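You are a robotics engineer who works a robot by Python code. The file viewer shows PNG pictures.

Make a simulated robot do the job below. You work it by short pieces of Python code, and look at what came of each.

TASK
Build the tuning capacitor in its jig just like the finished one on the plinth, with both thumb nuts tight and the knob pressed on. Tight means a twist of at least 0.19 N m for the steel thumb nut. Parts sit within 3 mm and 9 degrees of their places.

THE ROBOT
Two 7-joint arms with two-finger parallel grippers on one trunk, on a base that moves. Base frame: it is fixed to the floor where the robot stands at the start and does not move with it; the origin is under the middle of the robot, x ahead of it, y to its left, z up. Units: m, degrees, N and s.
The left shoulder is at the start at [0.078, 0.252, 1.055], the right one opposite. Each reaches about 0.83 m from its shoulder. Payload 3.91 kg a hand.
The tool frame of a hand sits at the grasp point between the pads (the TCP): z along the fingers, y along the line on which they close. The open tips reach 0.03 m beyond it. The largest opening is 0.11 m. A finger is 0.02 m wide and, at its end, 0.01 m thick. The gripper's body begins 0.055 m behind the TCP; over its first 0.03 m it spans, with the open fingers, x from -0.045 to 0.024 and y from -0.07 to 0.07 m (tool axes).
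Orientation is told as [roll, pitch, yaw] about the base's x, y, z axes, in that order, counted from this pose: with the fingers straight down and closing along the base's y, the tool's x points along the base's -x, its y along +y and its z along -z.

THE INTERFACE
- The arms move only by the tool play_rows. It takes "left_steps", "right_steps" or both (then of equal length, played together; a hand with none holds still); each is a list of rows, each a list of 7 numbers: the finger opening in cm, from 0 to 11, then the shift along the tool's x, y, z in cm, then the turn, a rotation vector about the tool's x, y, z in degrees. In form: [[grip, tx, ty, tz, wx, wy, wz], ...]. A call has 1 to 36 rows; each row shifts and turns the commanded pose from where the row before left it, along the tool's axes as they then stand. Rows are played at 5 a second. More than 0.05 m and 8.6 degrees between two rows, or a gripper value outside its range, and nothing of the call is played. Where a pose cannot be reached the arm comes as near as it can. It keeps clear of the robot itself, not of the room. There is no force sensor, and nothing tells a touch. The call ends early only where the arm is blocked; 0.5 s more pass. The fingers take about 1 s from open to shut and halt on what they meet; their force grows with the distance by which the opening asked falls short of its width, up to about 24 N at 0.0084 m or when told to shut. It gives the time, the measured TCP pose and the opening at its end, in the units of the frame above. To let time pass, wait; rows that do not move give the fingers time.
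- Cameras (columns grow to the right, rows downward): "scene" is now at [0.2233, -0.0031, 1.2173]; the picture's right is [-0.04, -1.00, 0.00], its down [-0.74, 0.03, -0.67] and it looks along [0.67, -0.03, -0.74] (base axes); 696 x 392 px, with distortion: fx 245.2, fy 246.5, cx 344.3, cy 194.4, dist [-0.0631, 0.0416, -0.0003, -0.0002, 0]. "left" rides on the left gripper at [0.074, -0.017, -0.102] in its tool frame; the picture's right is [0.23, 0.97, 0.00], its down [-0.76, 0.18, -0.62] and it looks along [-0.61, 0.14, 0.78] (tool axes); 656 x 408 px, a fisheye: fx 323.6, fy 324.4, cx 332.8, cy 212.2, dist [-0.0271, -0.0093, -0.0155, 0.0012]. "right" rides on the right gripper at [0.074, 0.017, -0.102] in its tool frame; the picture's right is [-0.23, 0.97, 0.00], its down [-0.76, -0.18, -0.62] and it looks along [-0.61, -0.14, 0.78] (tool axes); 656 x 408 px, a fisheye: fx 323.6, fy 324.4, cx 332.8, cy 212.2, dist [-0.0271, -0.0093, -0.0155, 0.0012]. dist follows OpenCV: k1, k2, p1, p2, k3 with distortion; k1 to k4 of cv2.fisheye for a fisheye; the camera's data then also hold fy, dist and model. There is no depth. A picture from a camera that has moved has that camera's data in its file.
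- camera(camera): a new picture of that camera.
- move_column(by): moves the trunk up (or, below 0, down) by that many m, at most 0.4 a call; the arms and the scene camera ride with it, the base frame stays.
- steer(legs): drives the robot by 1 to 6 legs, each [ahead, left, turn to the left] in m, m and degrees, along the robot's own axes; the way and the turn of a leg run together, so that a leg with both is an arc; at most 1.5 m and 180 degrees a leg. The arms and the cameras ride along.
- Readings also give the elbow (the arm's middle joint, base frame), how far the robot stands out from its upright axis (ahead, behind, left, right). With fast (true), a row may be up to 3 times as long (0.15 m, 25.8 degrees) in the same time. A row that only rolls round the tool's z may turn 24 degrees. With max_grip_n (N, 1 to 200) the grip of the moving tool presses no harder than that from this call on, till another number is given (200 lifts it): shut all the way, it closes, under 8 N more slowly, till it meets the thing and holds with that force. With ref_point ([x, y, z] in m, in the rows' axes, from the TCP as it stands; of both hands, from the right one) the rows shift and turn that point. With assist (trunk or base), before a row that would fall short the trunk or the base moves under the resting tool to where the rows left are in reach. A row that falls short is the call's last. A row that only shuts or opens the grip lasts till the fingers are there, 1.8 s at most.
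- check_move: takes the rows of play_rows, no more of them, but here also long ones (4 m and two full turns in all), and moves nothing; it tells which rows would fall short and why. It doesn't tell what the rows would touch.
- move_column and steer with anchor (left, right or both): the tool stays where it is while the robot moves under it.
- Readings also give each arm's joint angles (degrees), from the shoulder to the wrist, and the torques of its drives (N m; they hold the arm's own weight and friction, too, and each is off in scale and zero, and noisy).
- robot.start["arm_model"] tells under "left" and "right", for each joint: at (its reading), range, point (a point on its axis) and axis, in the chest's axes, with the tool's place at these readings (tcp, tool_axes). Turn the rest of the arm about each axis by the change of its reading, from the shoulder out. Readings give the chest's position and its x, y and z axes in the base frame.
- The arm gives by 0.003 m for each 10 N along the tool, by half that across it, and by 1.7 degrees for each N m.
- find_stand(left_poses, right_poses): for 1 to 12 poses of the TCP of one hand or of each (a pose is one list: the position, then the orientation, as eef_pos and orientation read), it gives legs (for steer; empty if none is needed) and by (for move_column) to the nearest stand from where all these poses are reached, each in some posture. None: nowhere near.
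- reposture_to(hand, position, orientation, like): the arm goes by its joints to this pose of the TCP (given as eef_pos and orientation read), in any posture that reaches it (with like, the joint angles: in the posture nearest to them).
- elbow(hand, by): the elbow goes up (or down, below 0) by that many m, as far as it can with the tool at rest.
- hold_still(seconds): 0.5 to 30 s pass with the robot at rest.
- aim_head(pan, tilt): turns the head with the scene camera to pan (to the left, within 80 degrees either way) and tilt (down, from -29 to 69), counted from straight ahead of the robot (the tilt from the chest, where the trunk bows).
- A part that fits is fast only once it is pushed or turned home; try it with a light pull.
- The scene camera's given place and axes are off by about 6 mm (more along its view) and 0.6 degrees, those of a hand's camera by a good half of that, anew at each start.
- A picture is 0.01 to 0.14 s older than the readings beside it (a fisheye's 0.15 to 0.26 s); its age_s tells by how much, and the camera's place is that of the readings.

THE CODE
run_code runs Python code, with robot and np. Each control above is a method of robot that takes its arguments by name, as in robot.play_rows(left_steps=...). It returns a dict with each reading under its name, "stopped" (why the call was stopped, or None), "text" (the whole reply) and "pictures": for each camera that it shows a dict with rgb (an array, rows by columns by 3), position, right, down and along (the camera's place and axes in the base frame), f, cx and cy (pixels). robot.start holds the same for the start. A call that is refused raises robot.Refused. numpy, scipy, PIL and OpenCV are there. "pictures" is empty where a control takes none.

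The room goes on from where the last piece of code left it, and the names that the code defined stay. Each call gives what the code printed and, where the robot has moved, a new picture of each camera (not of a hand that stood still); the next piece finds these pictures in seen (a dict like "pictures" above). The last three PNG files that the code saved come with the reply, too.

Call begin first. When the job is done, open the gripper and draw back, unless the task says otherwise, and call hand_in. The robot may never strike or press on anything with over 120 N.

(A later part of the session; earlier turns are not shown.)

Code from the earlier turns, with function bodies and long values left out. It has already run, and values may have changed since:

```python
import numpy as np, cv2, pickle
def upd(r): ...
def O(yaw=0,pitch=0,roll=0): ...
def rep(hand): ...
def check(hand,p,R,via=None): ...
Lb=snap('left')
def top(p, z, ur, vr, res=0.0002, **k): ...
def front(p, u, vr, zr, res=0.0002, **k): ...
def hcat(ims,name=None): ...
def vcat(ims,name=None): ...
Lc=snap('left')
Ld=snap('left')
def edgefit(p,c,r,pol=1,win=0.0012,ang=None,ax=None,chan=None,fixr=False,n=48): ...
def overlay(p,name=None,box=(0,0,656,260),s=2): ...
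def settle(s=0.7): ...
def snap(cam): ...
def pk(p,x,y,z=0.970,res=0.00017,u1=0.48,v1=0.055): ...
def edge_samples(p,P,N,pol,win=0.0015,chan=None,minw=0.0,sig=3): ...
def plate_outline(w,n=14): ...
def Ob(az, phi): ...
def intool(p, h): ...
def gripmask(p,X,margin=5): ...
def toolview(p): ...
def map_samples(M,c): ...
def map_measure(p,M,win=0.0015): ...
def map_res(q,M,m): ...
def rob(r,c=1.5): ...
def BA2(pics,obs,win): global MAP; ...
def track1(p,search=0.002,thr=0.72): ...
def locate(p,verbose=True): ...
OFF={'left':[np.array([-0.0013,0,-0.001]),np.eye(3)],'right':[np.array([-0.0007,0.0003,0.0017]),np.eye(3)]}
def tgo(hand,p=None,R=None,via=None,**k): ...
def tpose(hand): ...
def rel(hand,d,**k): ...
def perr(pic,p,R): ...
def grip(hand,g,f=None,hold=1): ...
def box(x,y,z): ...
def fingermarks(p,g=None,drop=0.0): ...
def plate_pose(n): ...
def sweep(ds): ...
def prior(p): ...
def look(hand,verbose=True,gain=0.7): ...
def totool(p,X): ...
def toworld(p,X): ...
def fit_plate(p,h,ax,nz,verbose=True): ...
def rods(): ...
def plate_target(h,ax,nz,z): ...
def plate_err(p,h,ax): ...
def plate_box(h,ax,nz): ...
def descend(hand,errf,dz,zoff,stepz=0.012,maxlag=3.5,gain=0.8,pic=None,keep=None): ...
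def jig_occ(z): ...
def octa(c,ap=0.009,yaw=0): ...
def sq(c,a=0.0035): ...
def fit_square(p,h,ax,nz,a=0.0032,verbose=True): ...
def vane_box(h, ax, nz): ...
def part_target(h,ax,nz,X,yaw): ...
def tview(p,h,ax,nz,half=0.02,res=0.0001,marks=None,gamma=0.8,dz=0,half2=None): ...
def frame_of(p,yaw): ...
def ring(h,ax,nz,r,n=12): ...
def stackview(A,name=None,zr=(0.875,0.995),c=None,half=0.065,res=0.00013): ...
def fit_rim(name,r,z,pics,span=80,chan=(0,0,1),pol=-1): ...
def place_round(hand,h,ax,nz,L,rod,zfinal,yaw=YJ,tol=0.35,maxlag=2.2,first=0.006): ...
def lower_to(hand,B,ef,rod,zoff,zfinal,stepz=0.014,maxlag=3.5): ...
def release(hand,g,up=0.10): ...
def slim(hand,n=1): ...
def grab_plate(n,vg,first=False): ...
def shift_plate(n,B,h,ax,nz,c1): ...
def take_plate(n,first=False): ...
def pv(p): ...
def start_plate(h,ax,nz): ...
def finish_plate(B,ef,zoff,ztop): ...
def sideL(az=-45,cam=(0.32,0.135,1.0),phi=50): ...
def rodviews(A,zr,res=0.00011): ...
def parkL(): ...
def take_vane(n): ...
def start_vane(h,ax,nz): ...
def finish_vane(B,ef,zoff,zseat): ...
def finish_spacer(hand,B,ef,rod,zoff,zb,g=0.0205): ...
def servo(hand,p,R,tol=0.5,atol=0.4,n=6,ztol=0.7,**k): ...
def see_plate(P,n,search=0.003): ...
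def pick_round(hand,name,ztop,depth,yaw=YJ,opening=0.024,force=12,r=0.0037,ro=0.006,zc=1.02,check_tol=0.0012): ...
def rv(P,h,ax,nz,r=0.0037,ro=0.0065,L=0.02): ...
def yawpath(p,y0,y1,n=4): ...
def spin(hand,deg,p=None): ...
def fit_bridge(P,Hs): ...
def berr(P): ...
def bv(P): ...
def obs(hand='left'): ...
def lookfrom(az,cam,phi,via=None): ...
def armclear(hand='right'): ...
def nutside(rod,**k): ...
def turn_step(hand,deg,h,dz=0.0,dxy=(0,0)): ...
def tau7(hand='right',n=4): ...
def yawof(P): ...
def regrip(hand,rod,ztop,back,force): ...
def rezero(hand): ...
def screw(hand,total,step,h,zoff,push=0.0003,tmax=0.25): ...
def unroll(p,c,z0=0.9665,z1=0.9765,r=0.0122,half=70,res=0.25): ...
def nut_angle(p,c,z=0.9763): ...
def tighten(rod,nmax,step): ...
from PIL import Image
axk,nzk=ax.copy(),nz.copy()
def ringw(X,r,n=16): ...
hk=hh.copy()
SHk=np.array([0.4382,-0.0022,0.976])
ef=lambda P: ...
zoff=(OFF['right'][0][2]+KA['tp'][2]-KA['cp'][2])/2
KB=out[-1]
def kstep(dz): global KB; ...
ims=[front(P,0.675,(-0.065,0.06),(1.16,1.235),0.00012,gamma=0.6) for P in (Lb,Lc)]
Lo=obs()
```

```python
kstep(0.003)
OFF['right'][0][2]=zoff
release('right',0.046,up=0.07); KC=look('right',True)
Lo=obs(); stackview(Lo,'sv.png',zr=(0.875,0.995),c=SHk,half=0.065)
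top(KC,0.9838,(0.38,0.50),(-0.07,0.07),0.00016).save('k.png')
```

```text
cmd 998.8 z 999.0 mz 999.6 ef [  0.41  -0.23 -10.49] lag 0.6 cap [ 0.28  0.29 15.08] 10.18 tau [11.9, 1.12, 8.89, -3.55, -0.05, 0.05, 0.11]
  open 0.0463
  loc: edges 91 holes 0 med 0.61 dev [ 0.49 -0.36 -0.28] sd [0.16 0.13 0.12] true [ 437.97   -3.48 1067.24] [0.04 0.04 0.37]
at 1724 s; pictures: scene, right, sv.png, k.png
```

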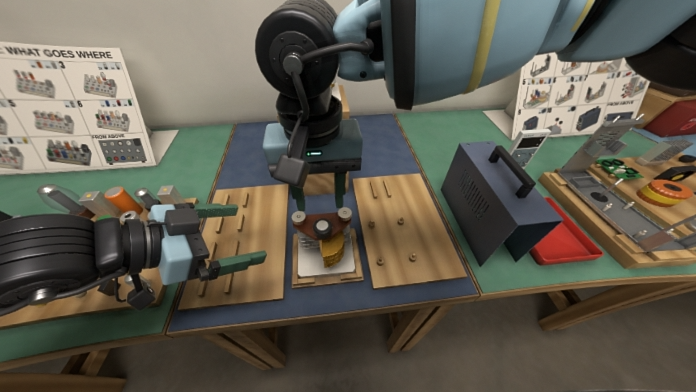

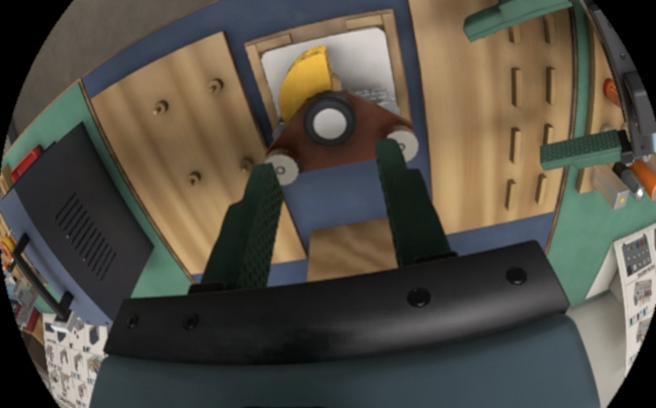

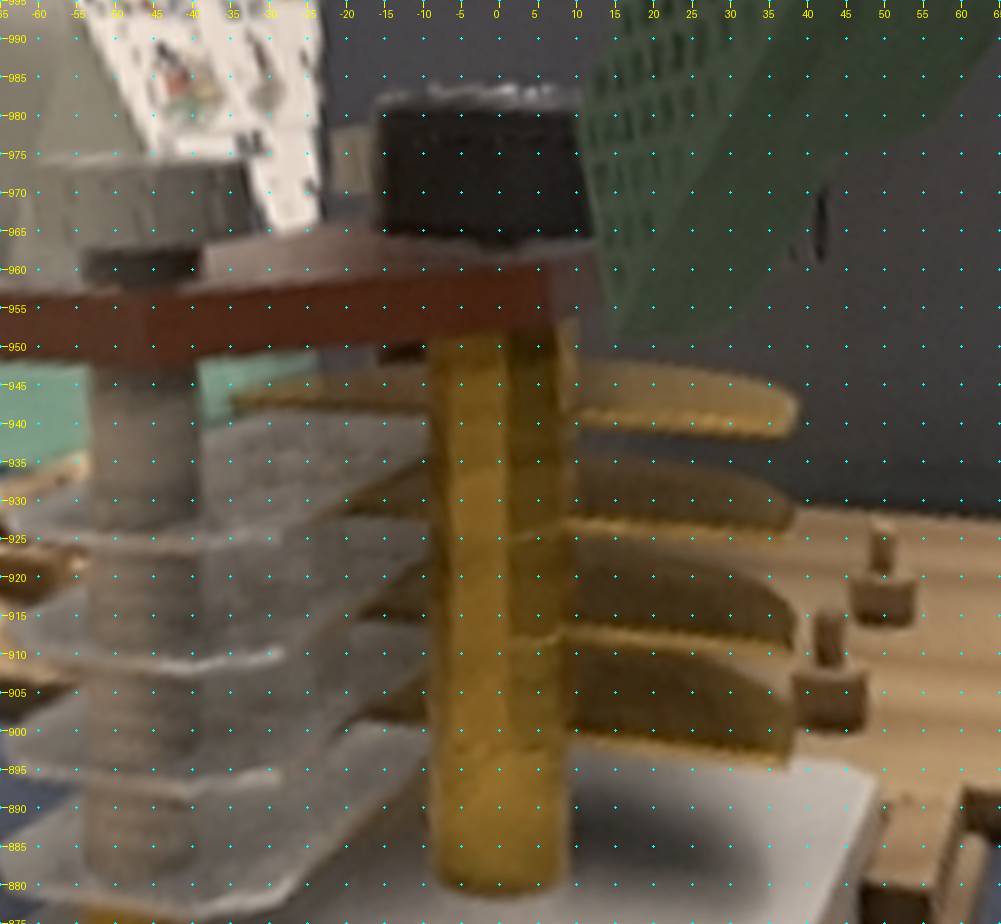

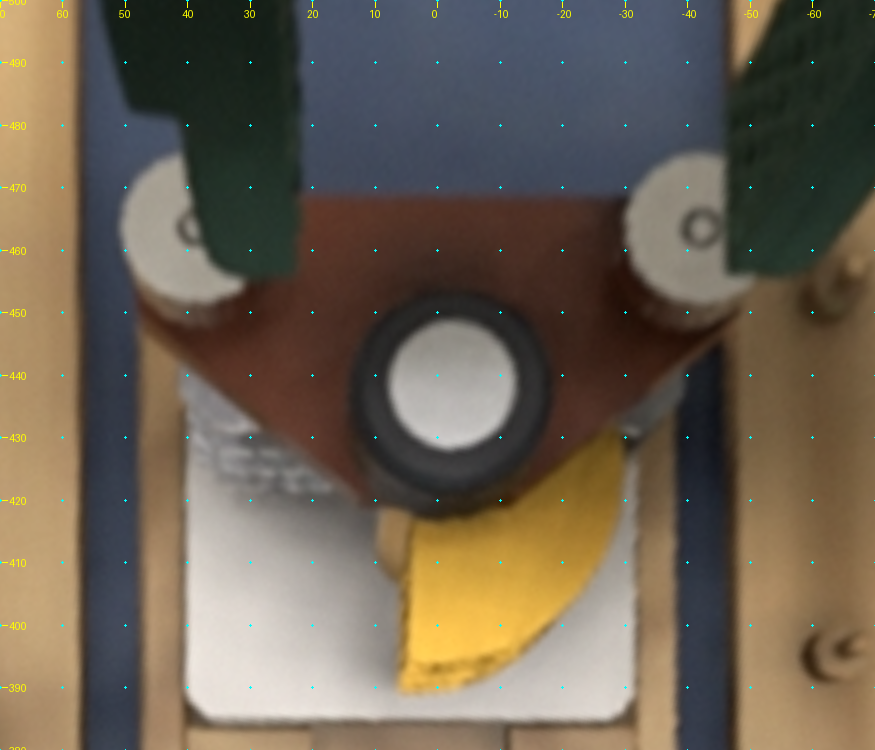

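```python
a=top(KC,0.9435,(0.385,0.495),(-0.06,0.055),0.00018)
b=top(Ld,0.9435+0.2195,(0.622,0.732),(-0.06,0.055),0.00018)
hcat([a,b]).save('k.png')
```

```text
at 1724 s; pictures: k.png
```

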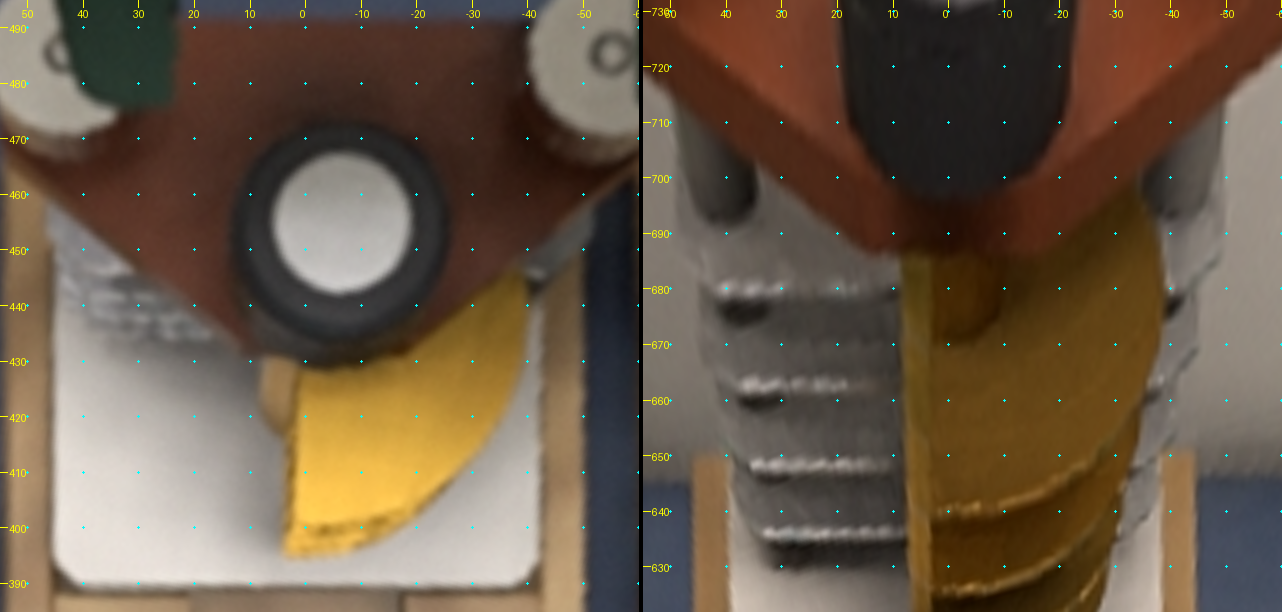

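```python
via=[([0.438,-0.003,1.12],O(0))]
t=check('right',[0.37,-0.19,1.14],O(0),via=via); print(t); assert 'every row' in t
tgo('right',[0.37,-0.19,1.14],O(0),via=via,grip=0.08); rep('right'); armclear()
import dis
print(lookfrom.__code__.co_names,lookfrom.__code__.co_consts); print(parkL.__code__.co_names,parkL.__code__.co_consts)
rep('left')
```

```text
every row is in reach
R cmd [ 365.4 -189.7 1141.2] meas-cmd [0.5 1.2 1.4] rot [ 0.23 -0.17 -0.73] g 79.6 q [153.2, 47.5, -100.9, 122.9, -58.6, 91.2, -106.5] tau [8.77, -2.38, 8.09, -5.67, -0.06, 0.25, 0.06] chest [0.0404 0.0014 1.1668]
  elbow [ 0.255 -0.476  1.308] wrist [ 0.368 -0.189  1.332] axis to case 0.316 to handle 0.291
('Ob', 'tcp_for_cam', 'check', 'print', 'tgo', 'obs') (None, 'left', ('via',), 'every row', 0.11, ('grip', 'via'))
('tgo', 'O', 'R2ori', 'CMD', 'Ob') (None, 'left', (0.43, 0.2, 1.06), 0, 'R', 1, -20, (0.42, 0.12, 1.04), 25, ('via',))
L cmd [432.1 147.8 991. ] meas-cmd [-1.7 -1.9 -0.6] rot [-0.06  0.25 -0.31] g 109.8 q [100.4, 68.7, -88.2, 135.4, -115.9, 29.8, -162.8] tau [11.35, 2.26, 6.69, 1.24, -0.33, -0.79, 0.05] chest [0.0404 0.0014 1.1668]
at 1726 s; pictures: scene, right
```

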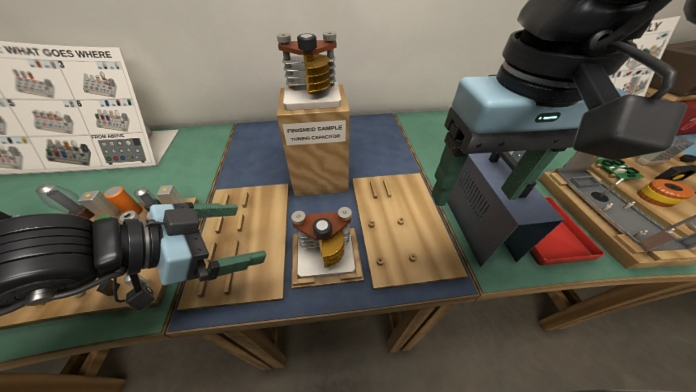

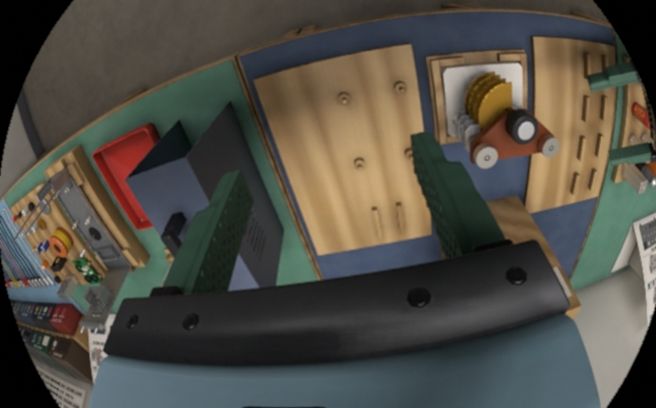

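```python
Lf=lookfrom(-67,(0.35,0.245,0.985),57)
if Lf is not None:
    stackview(Lf,'sv.png',zr=(0.875,0.995),c=SHk,half=0.065)
rep('left')
```

```text
L cmd [415.8 136.3 991. ] meas-cmd [-1.2 -2.   0.2] rot [-0.22 -0.07  0.22] g 109.8 q [135.0, 63.8, -127.0, 134.8, -104.8, 13.7, -171.1] tau [11.59, -1.74, 6.31, 0.19, -0.15, -0.89, 0.01] chest [0.0408 0.0004 1.1669]
at 1728 s; pictures: scene, left, sv.png
```

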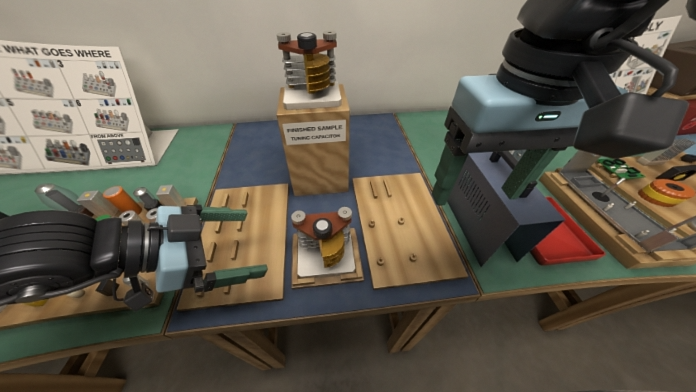

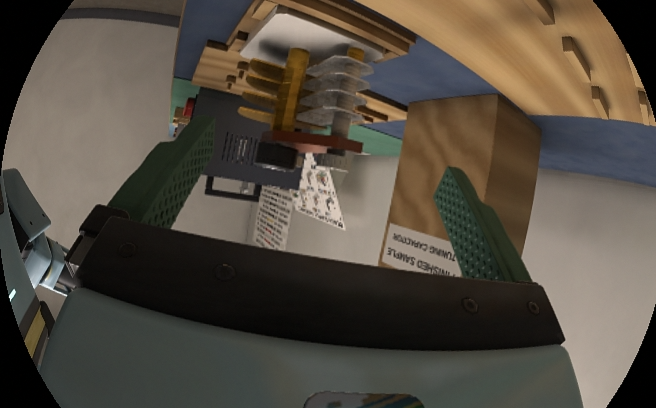

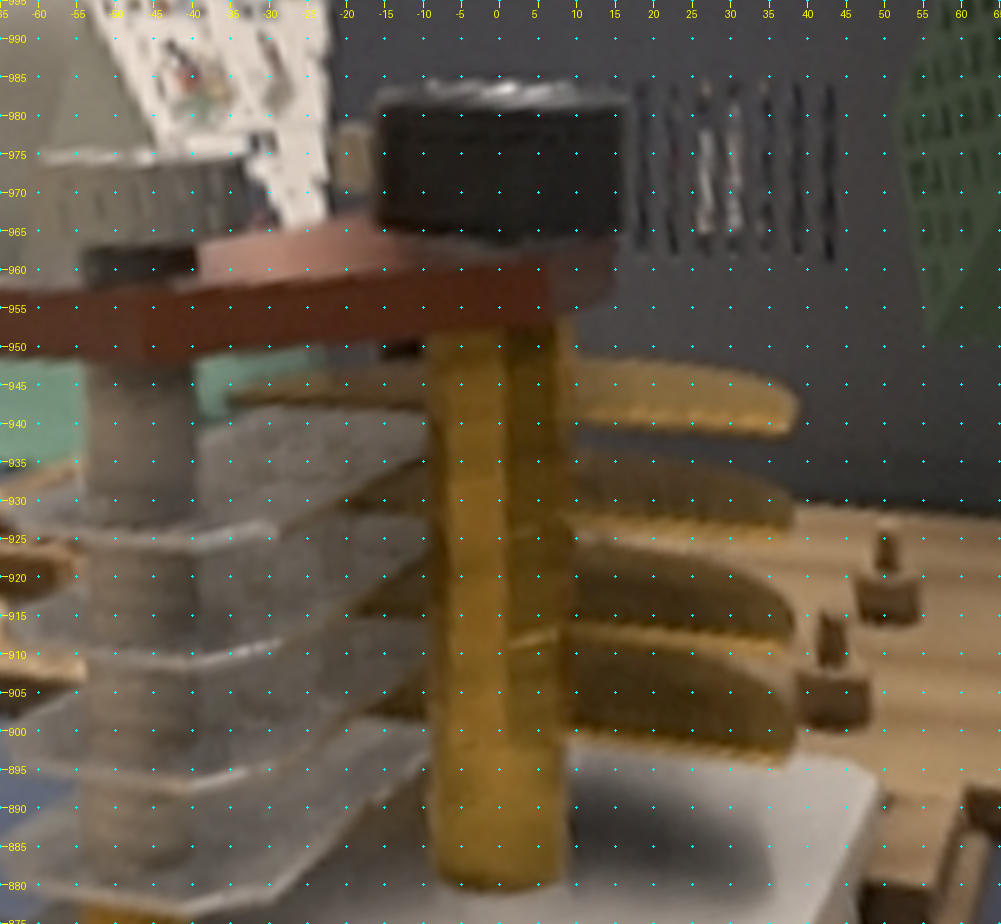

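```python
via=[([0.432,0.148,1.0],Ob(-58,57)),([0.44,0.16,1.05],Ob(-45,35)),([0.43,0.2,1.09],O(0))]
t=check('left',[0.38,0.22,1.14],O(0),via=via); print(t); assert 'every row' in t
tgo('left',[0.38,0.22,1.14],O(0),via=via); rep('left')
upd(robot.hold_still(seconds=2))
S=robot.camera(camera='scene')['pictures']['scene']['rgb']
Image.fromarray(S[20:310,230:420]).resize((760,1160),Image.LANCZOS).save('fin.png')
Image.fromarray(robot.start['pictures']['scene']['rgb']).save('start.png')
```

```text
every row is in reach
L cmd [ 381.   220.5 1139.5] meas-cmd [-3.2 -1.   1.8] rot [-0.13  0.11 -0.48] g 109.8 q [152.3, 51.5, -101.4, 121.7, -60.6, 93.7, -111.8] tau [13.06, -3.74, 6.11, -3.77, -0.03, 0.02, 0.03] chest [0.0392 0.0007 1.1673]
at 1734 s; pictures: scene, left, fin.png, start.png
```

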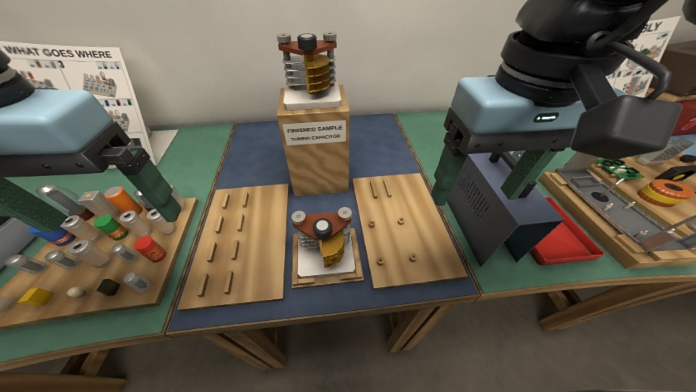

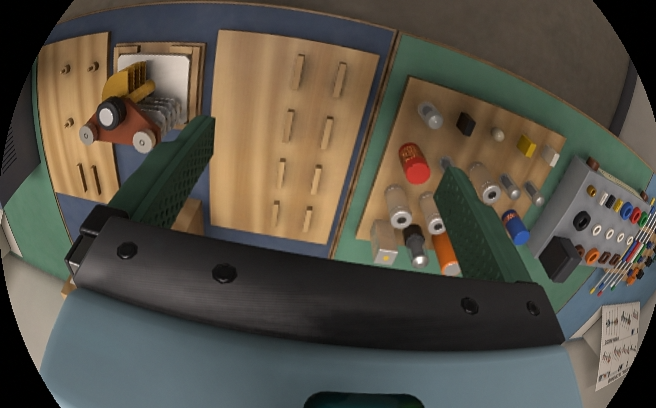

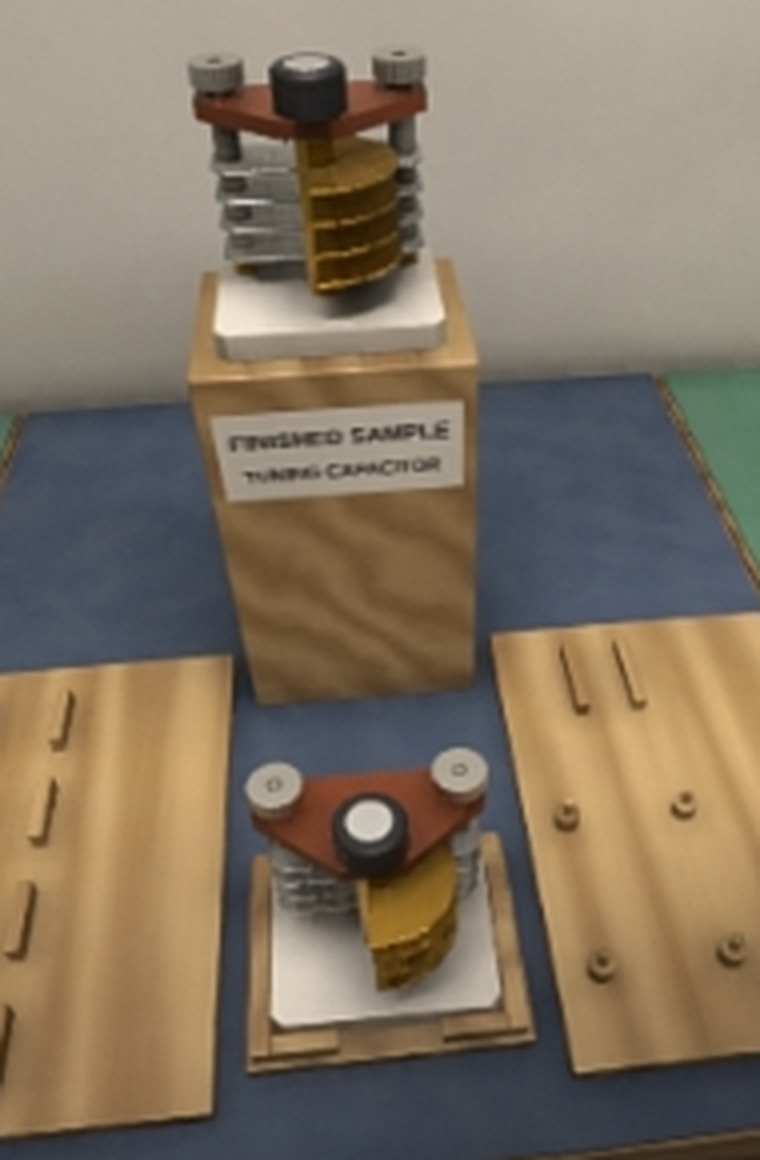

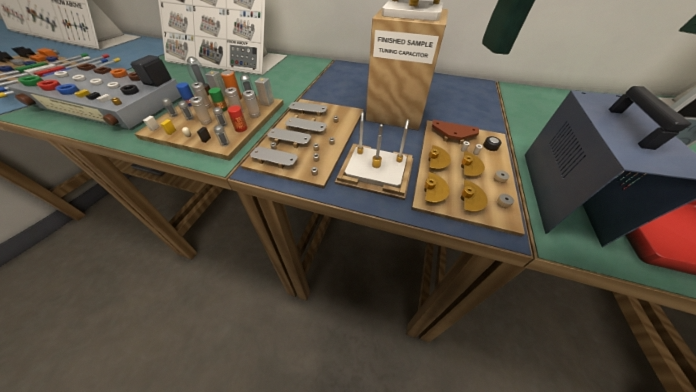

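Request:
hand_in()

```text
Handed in.
```

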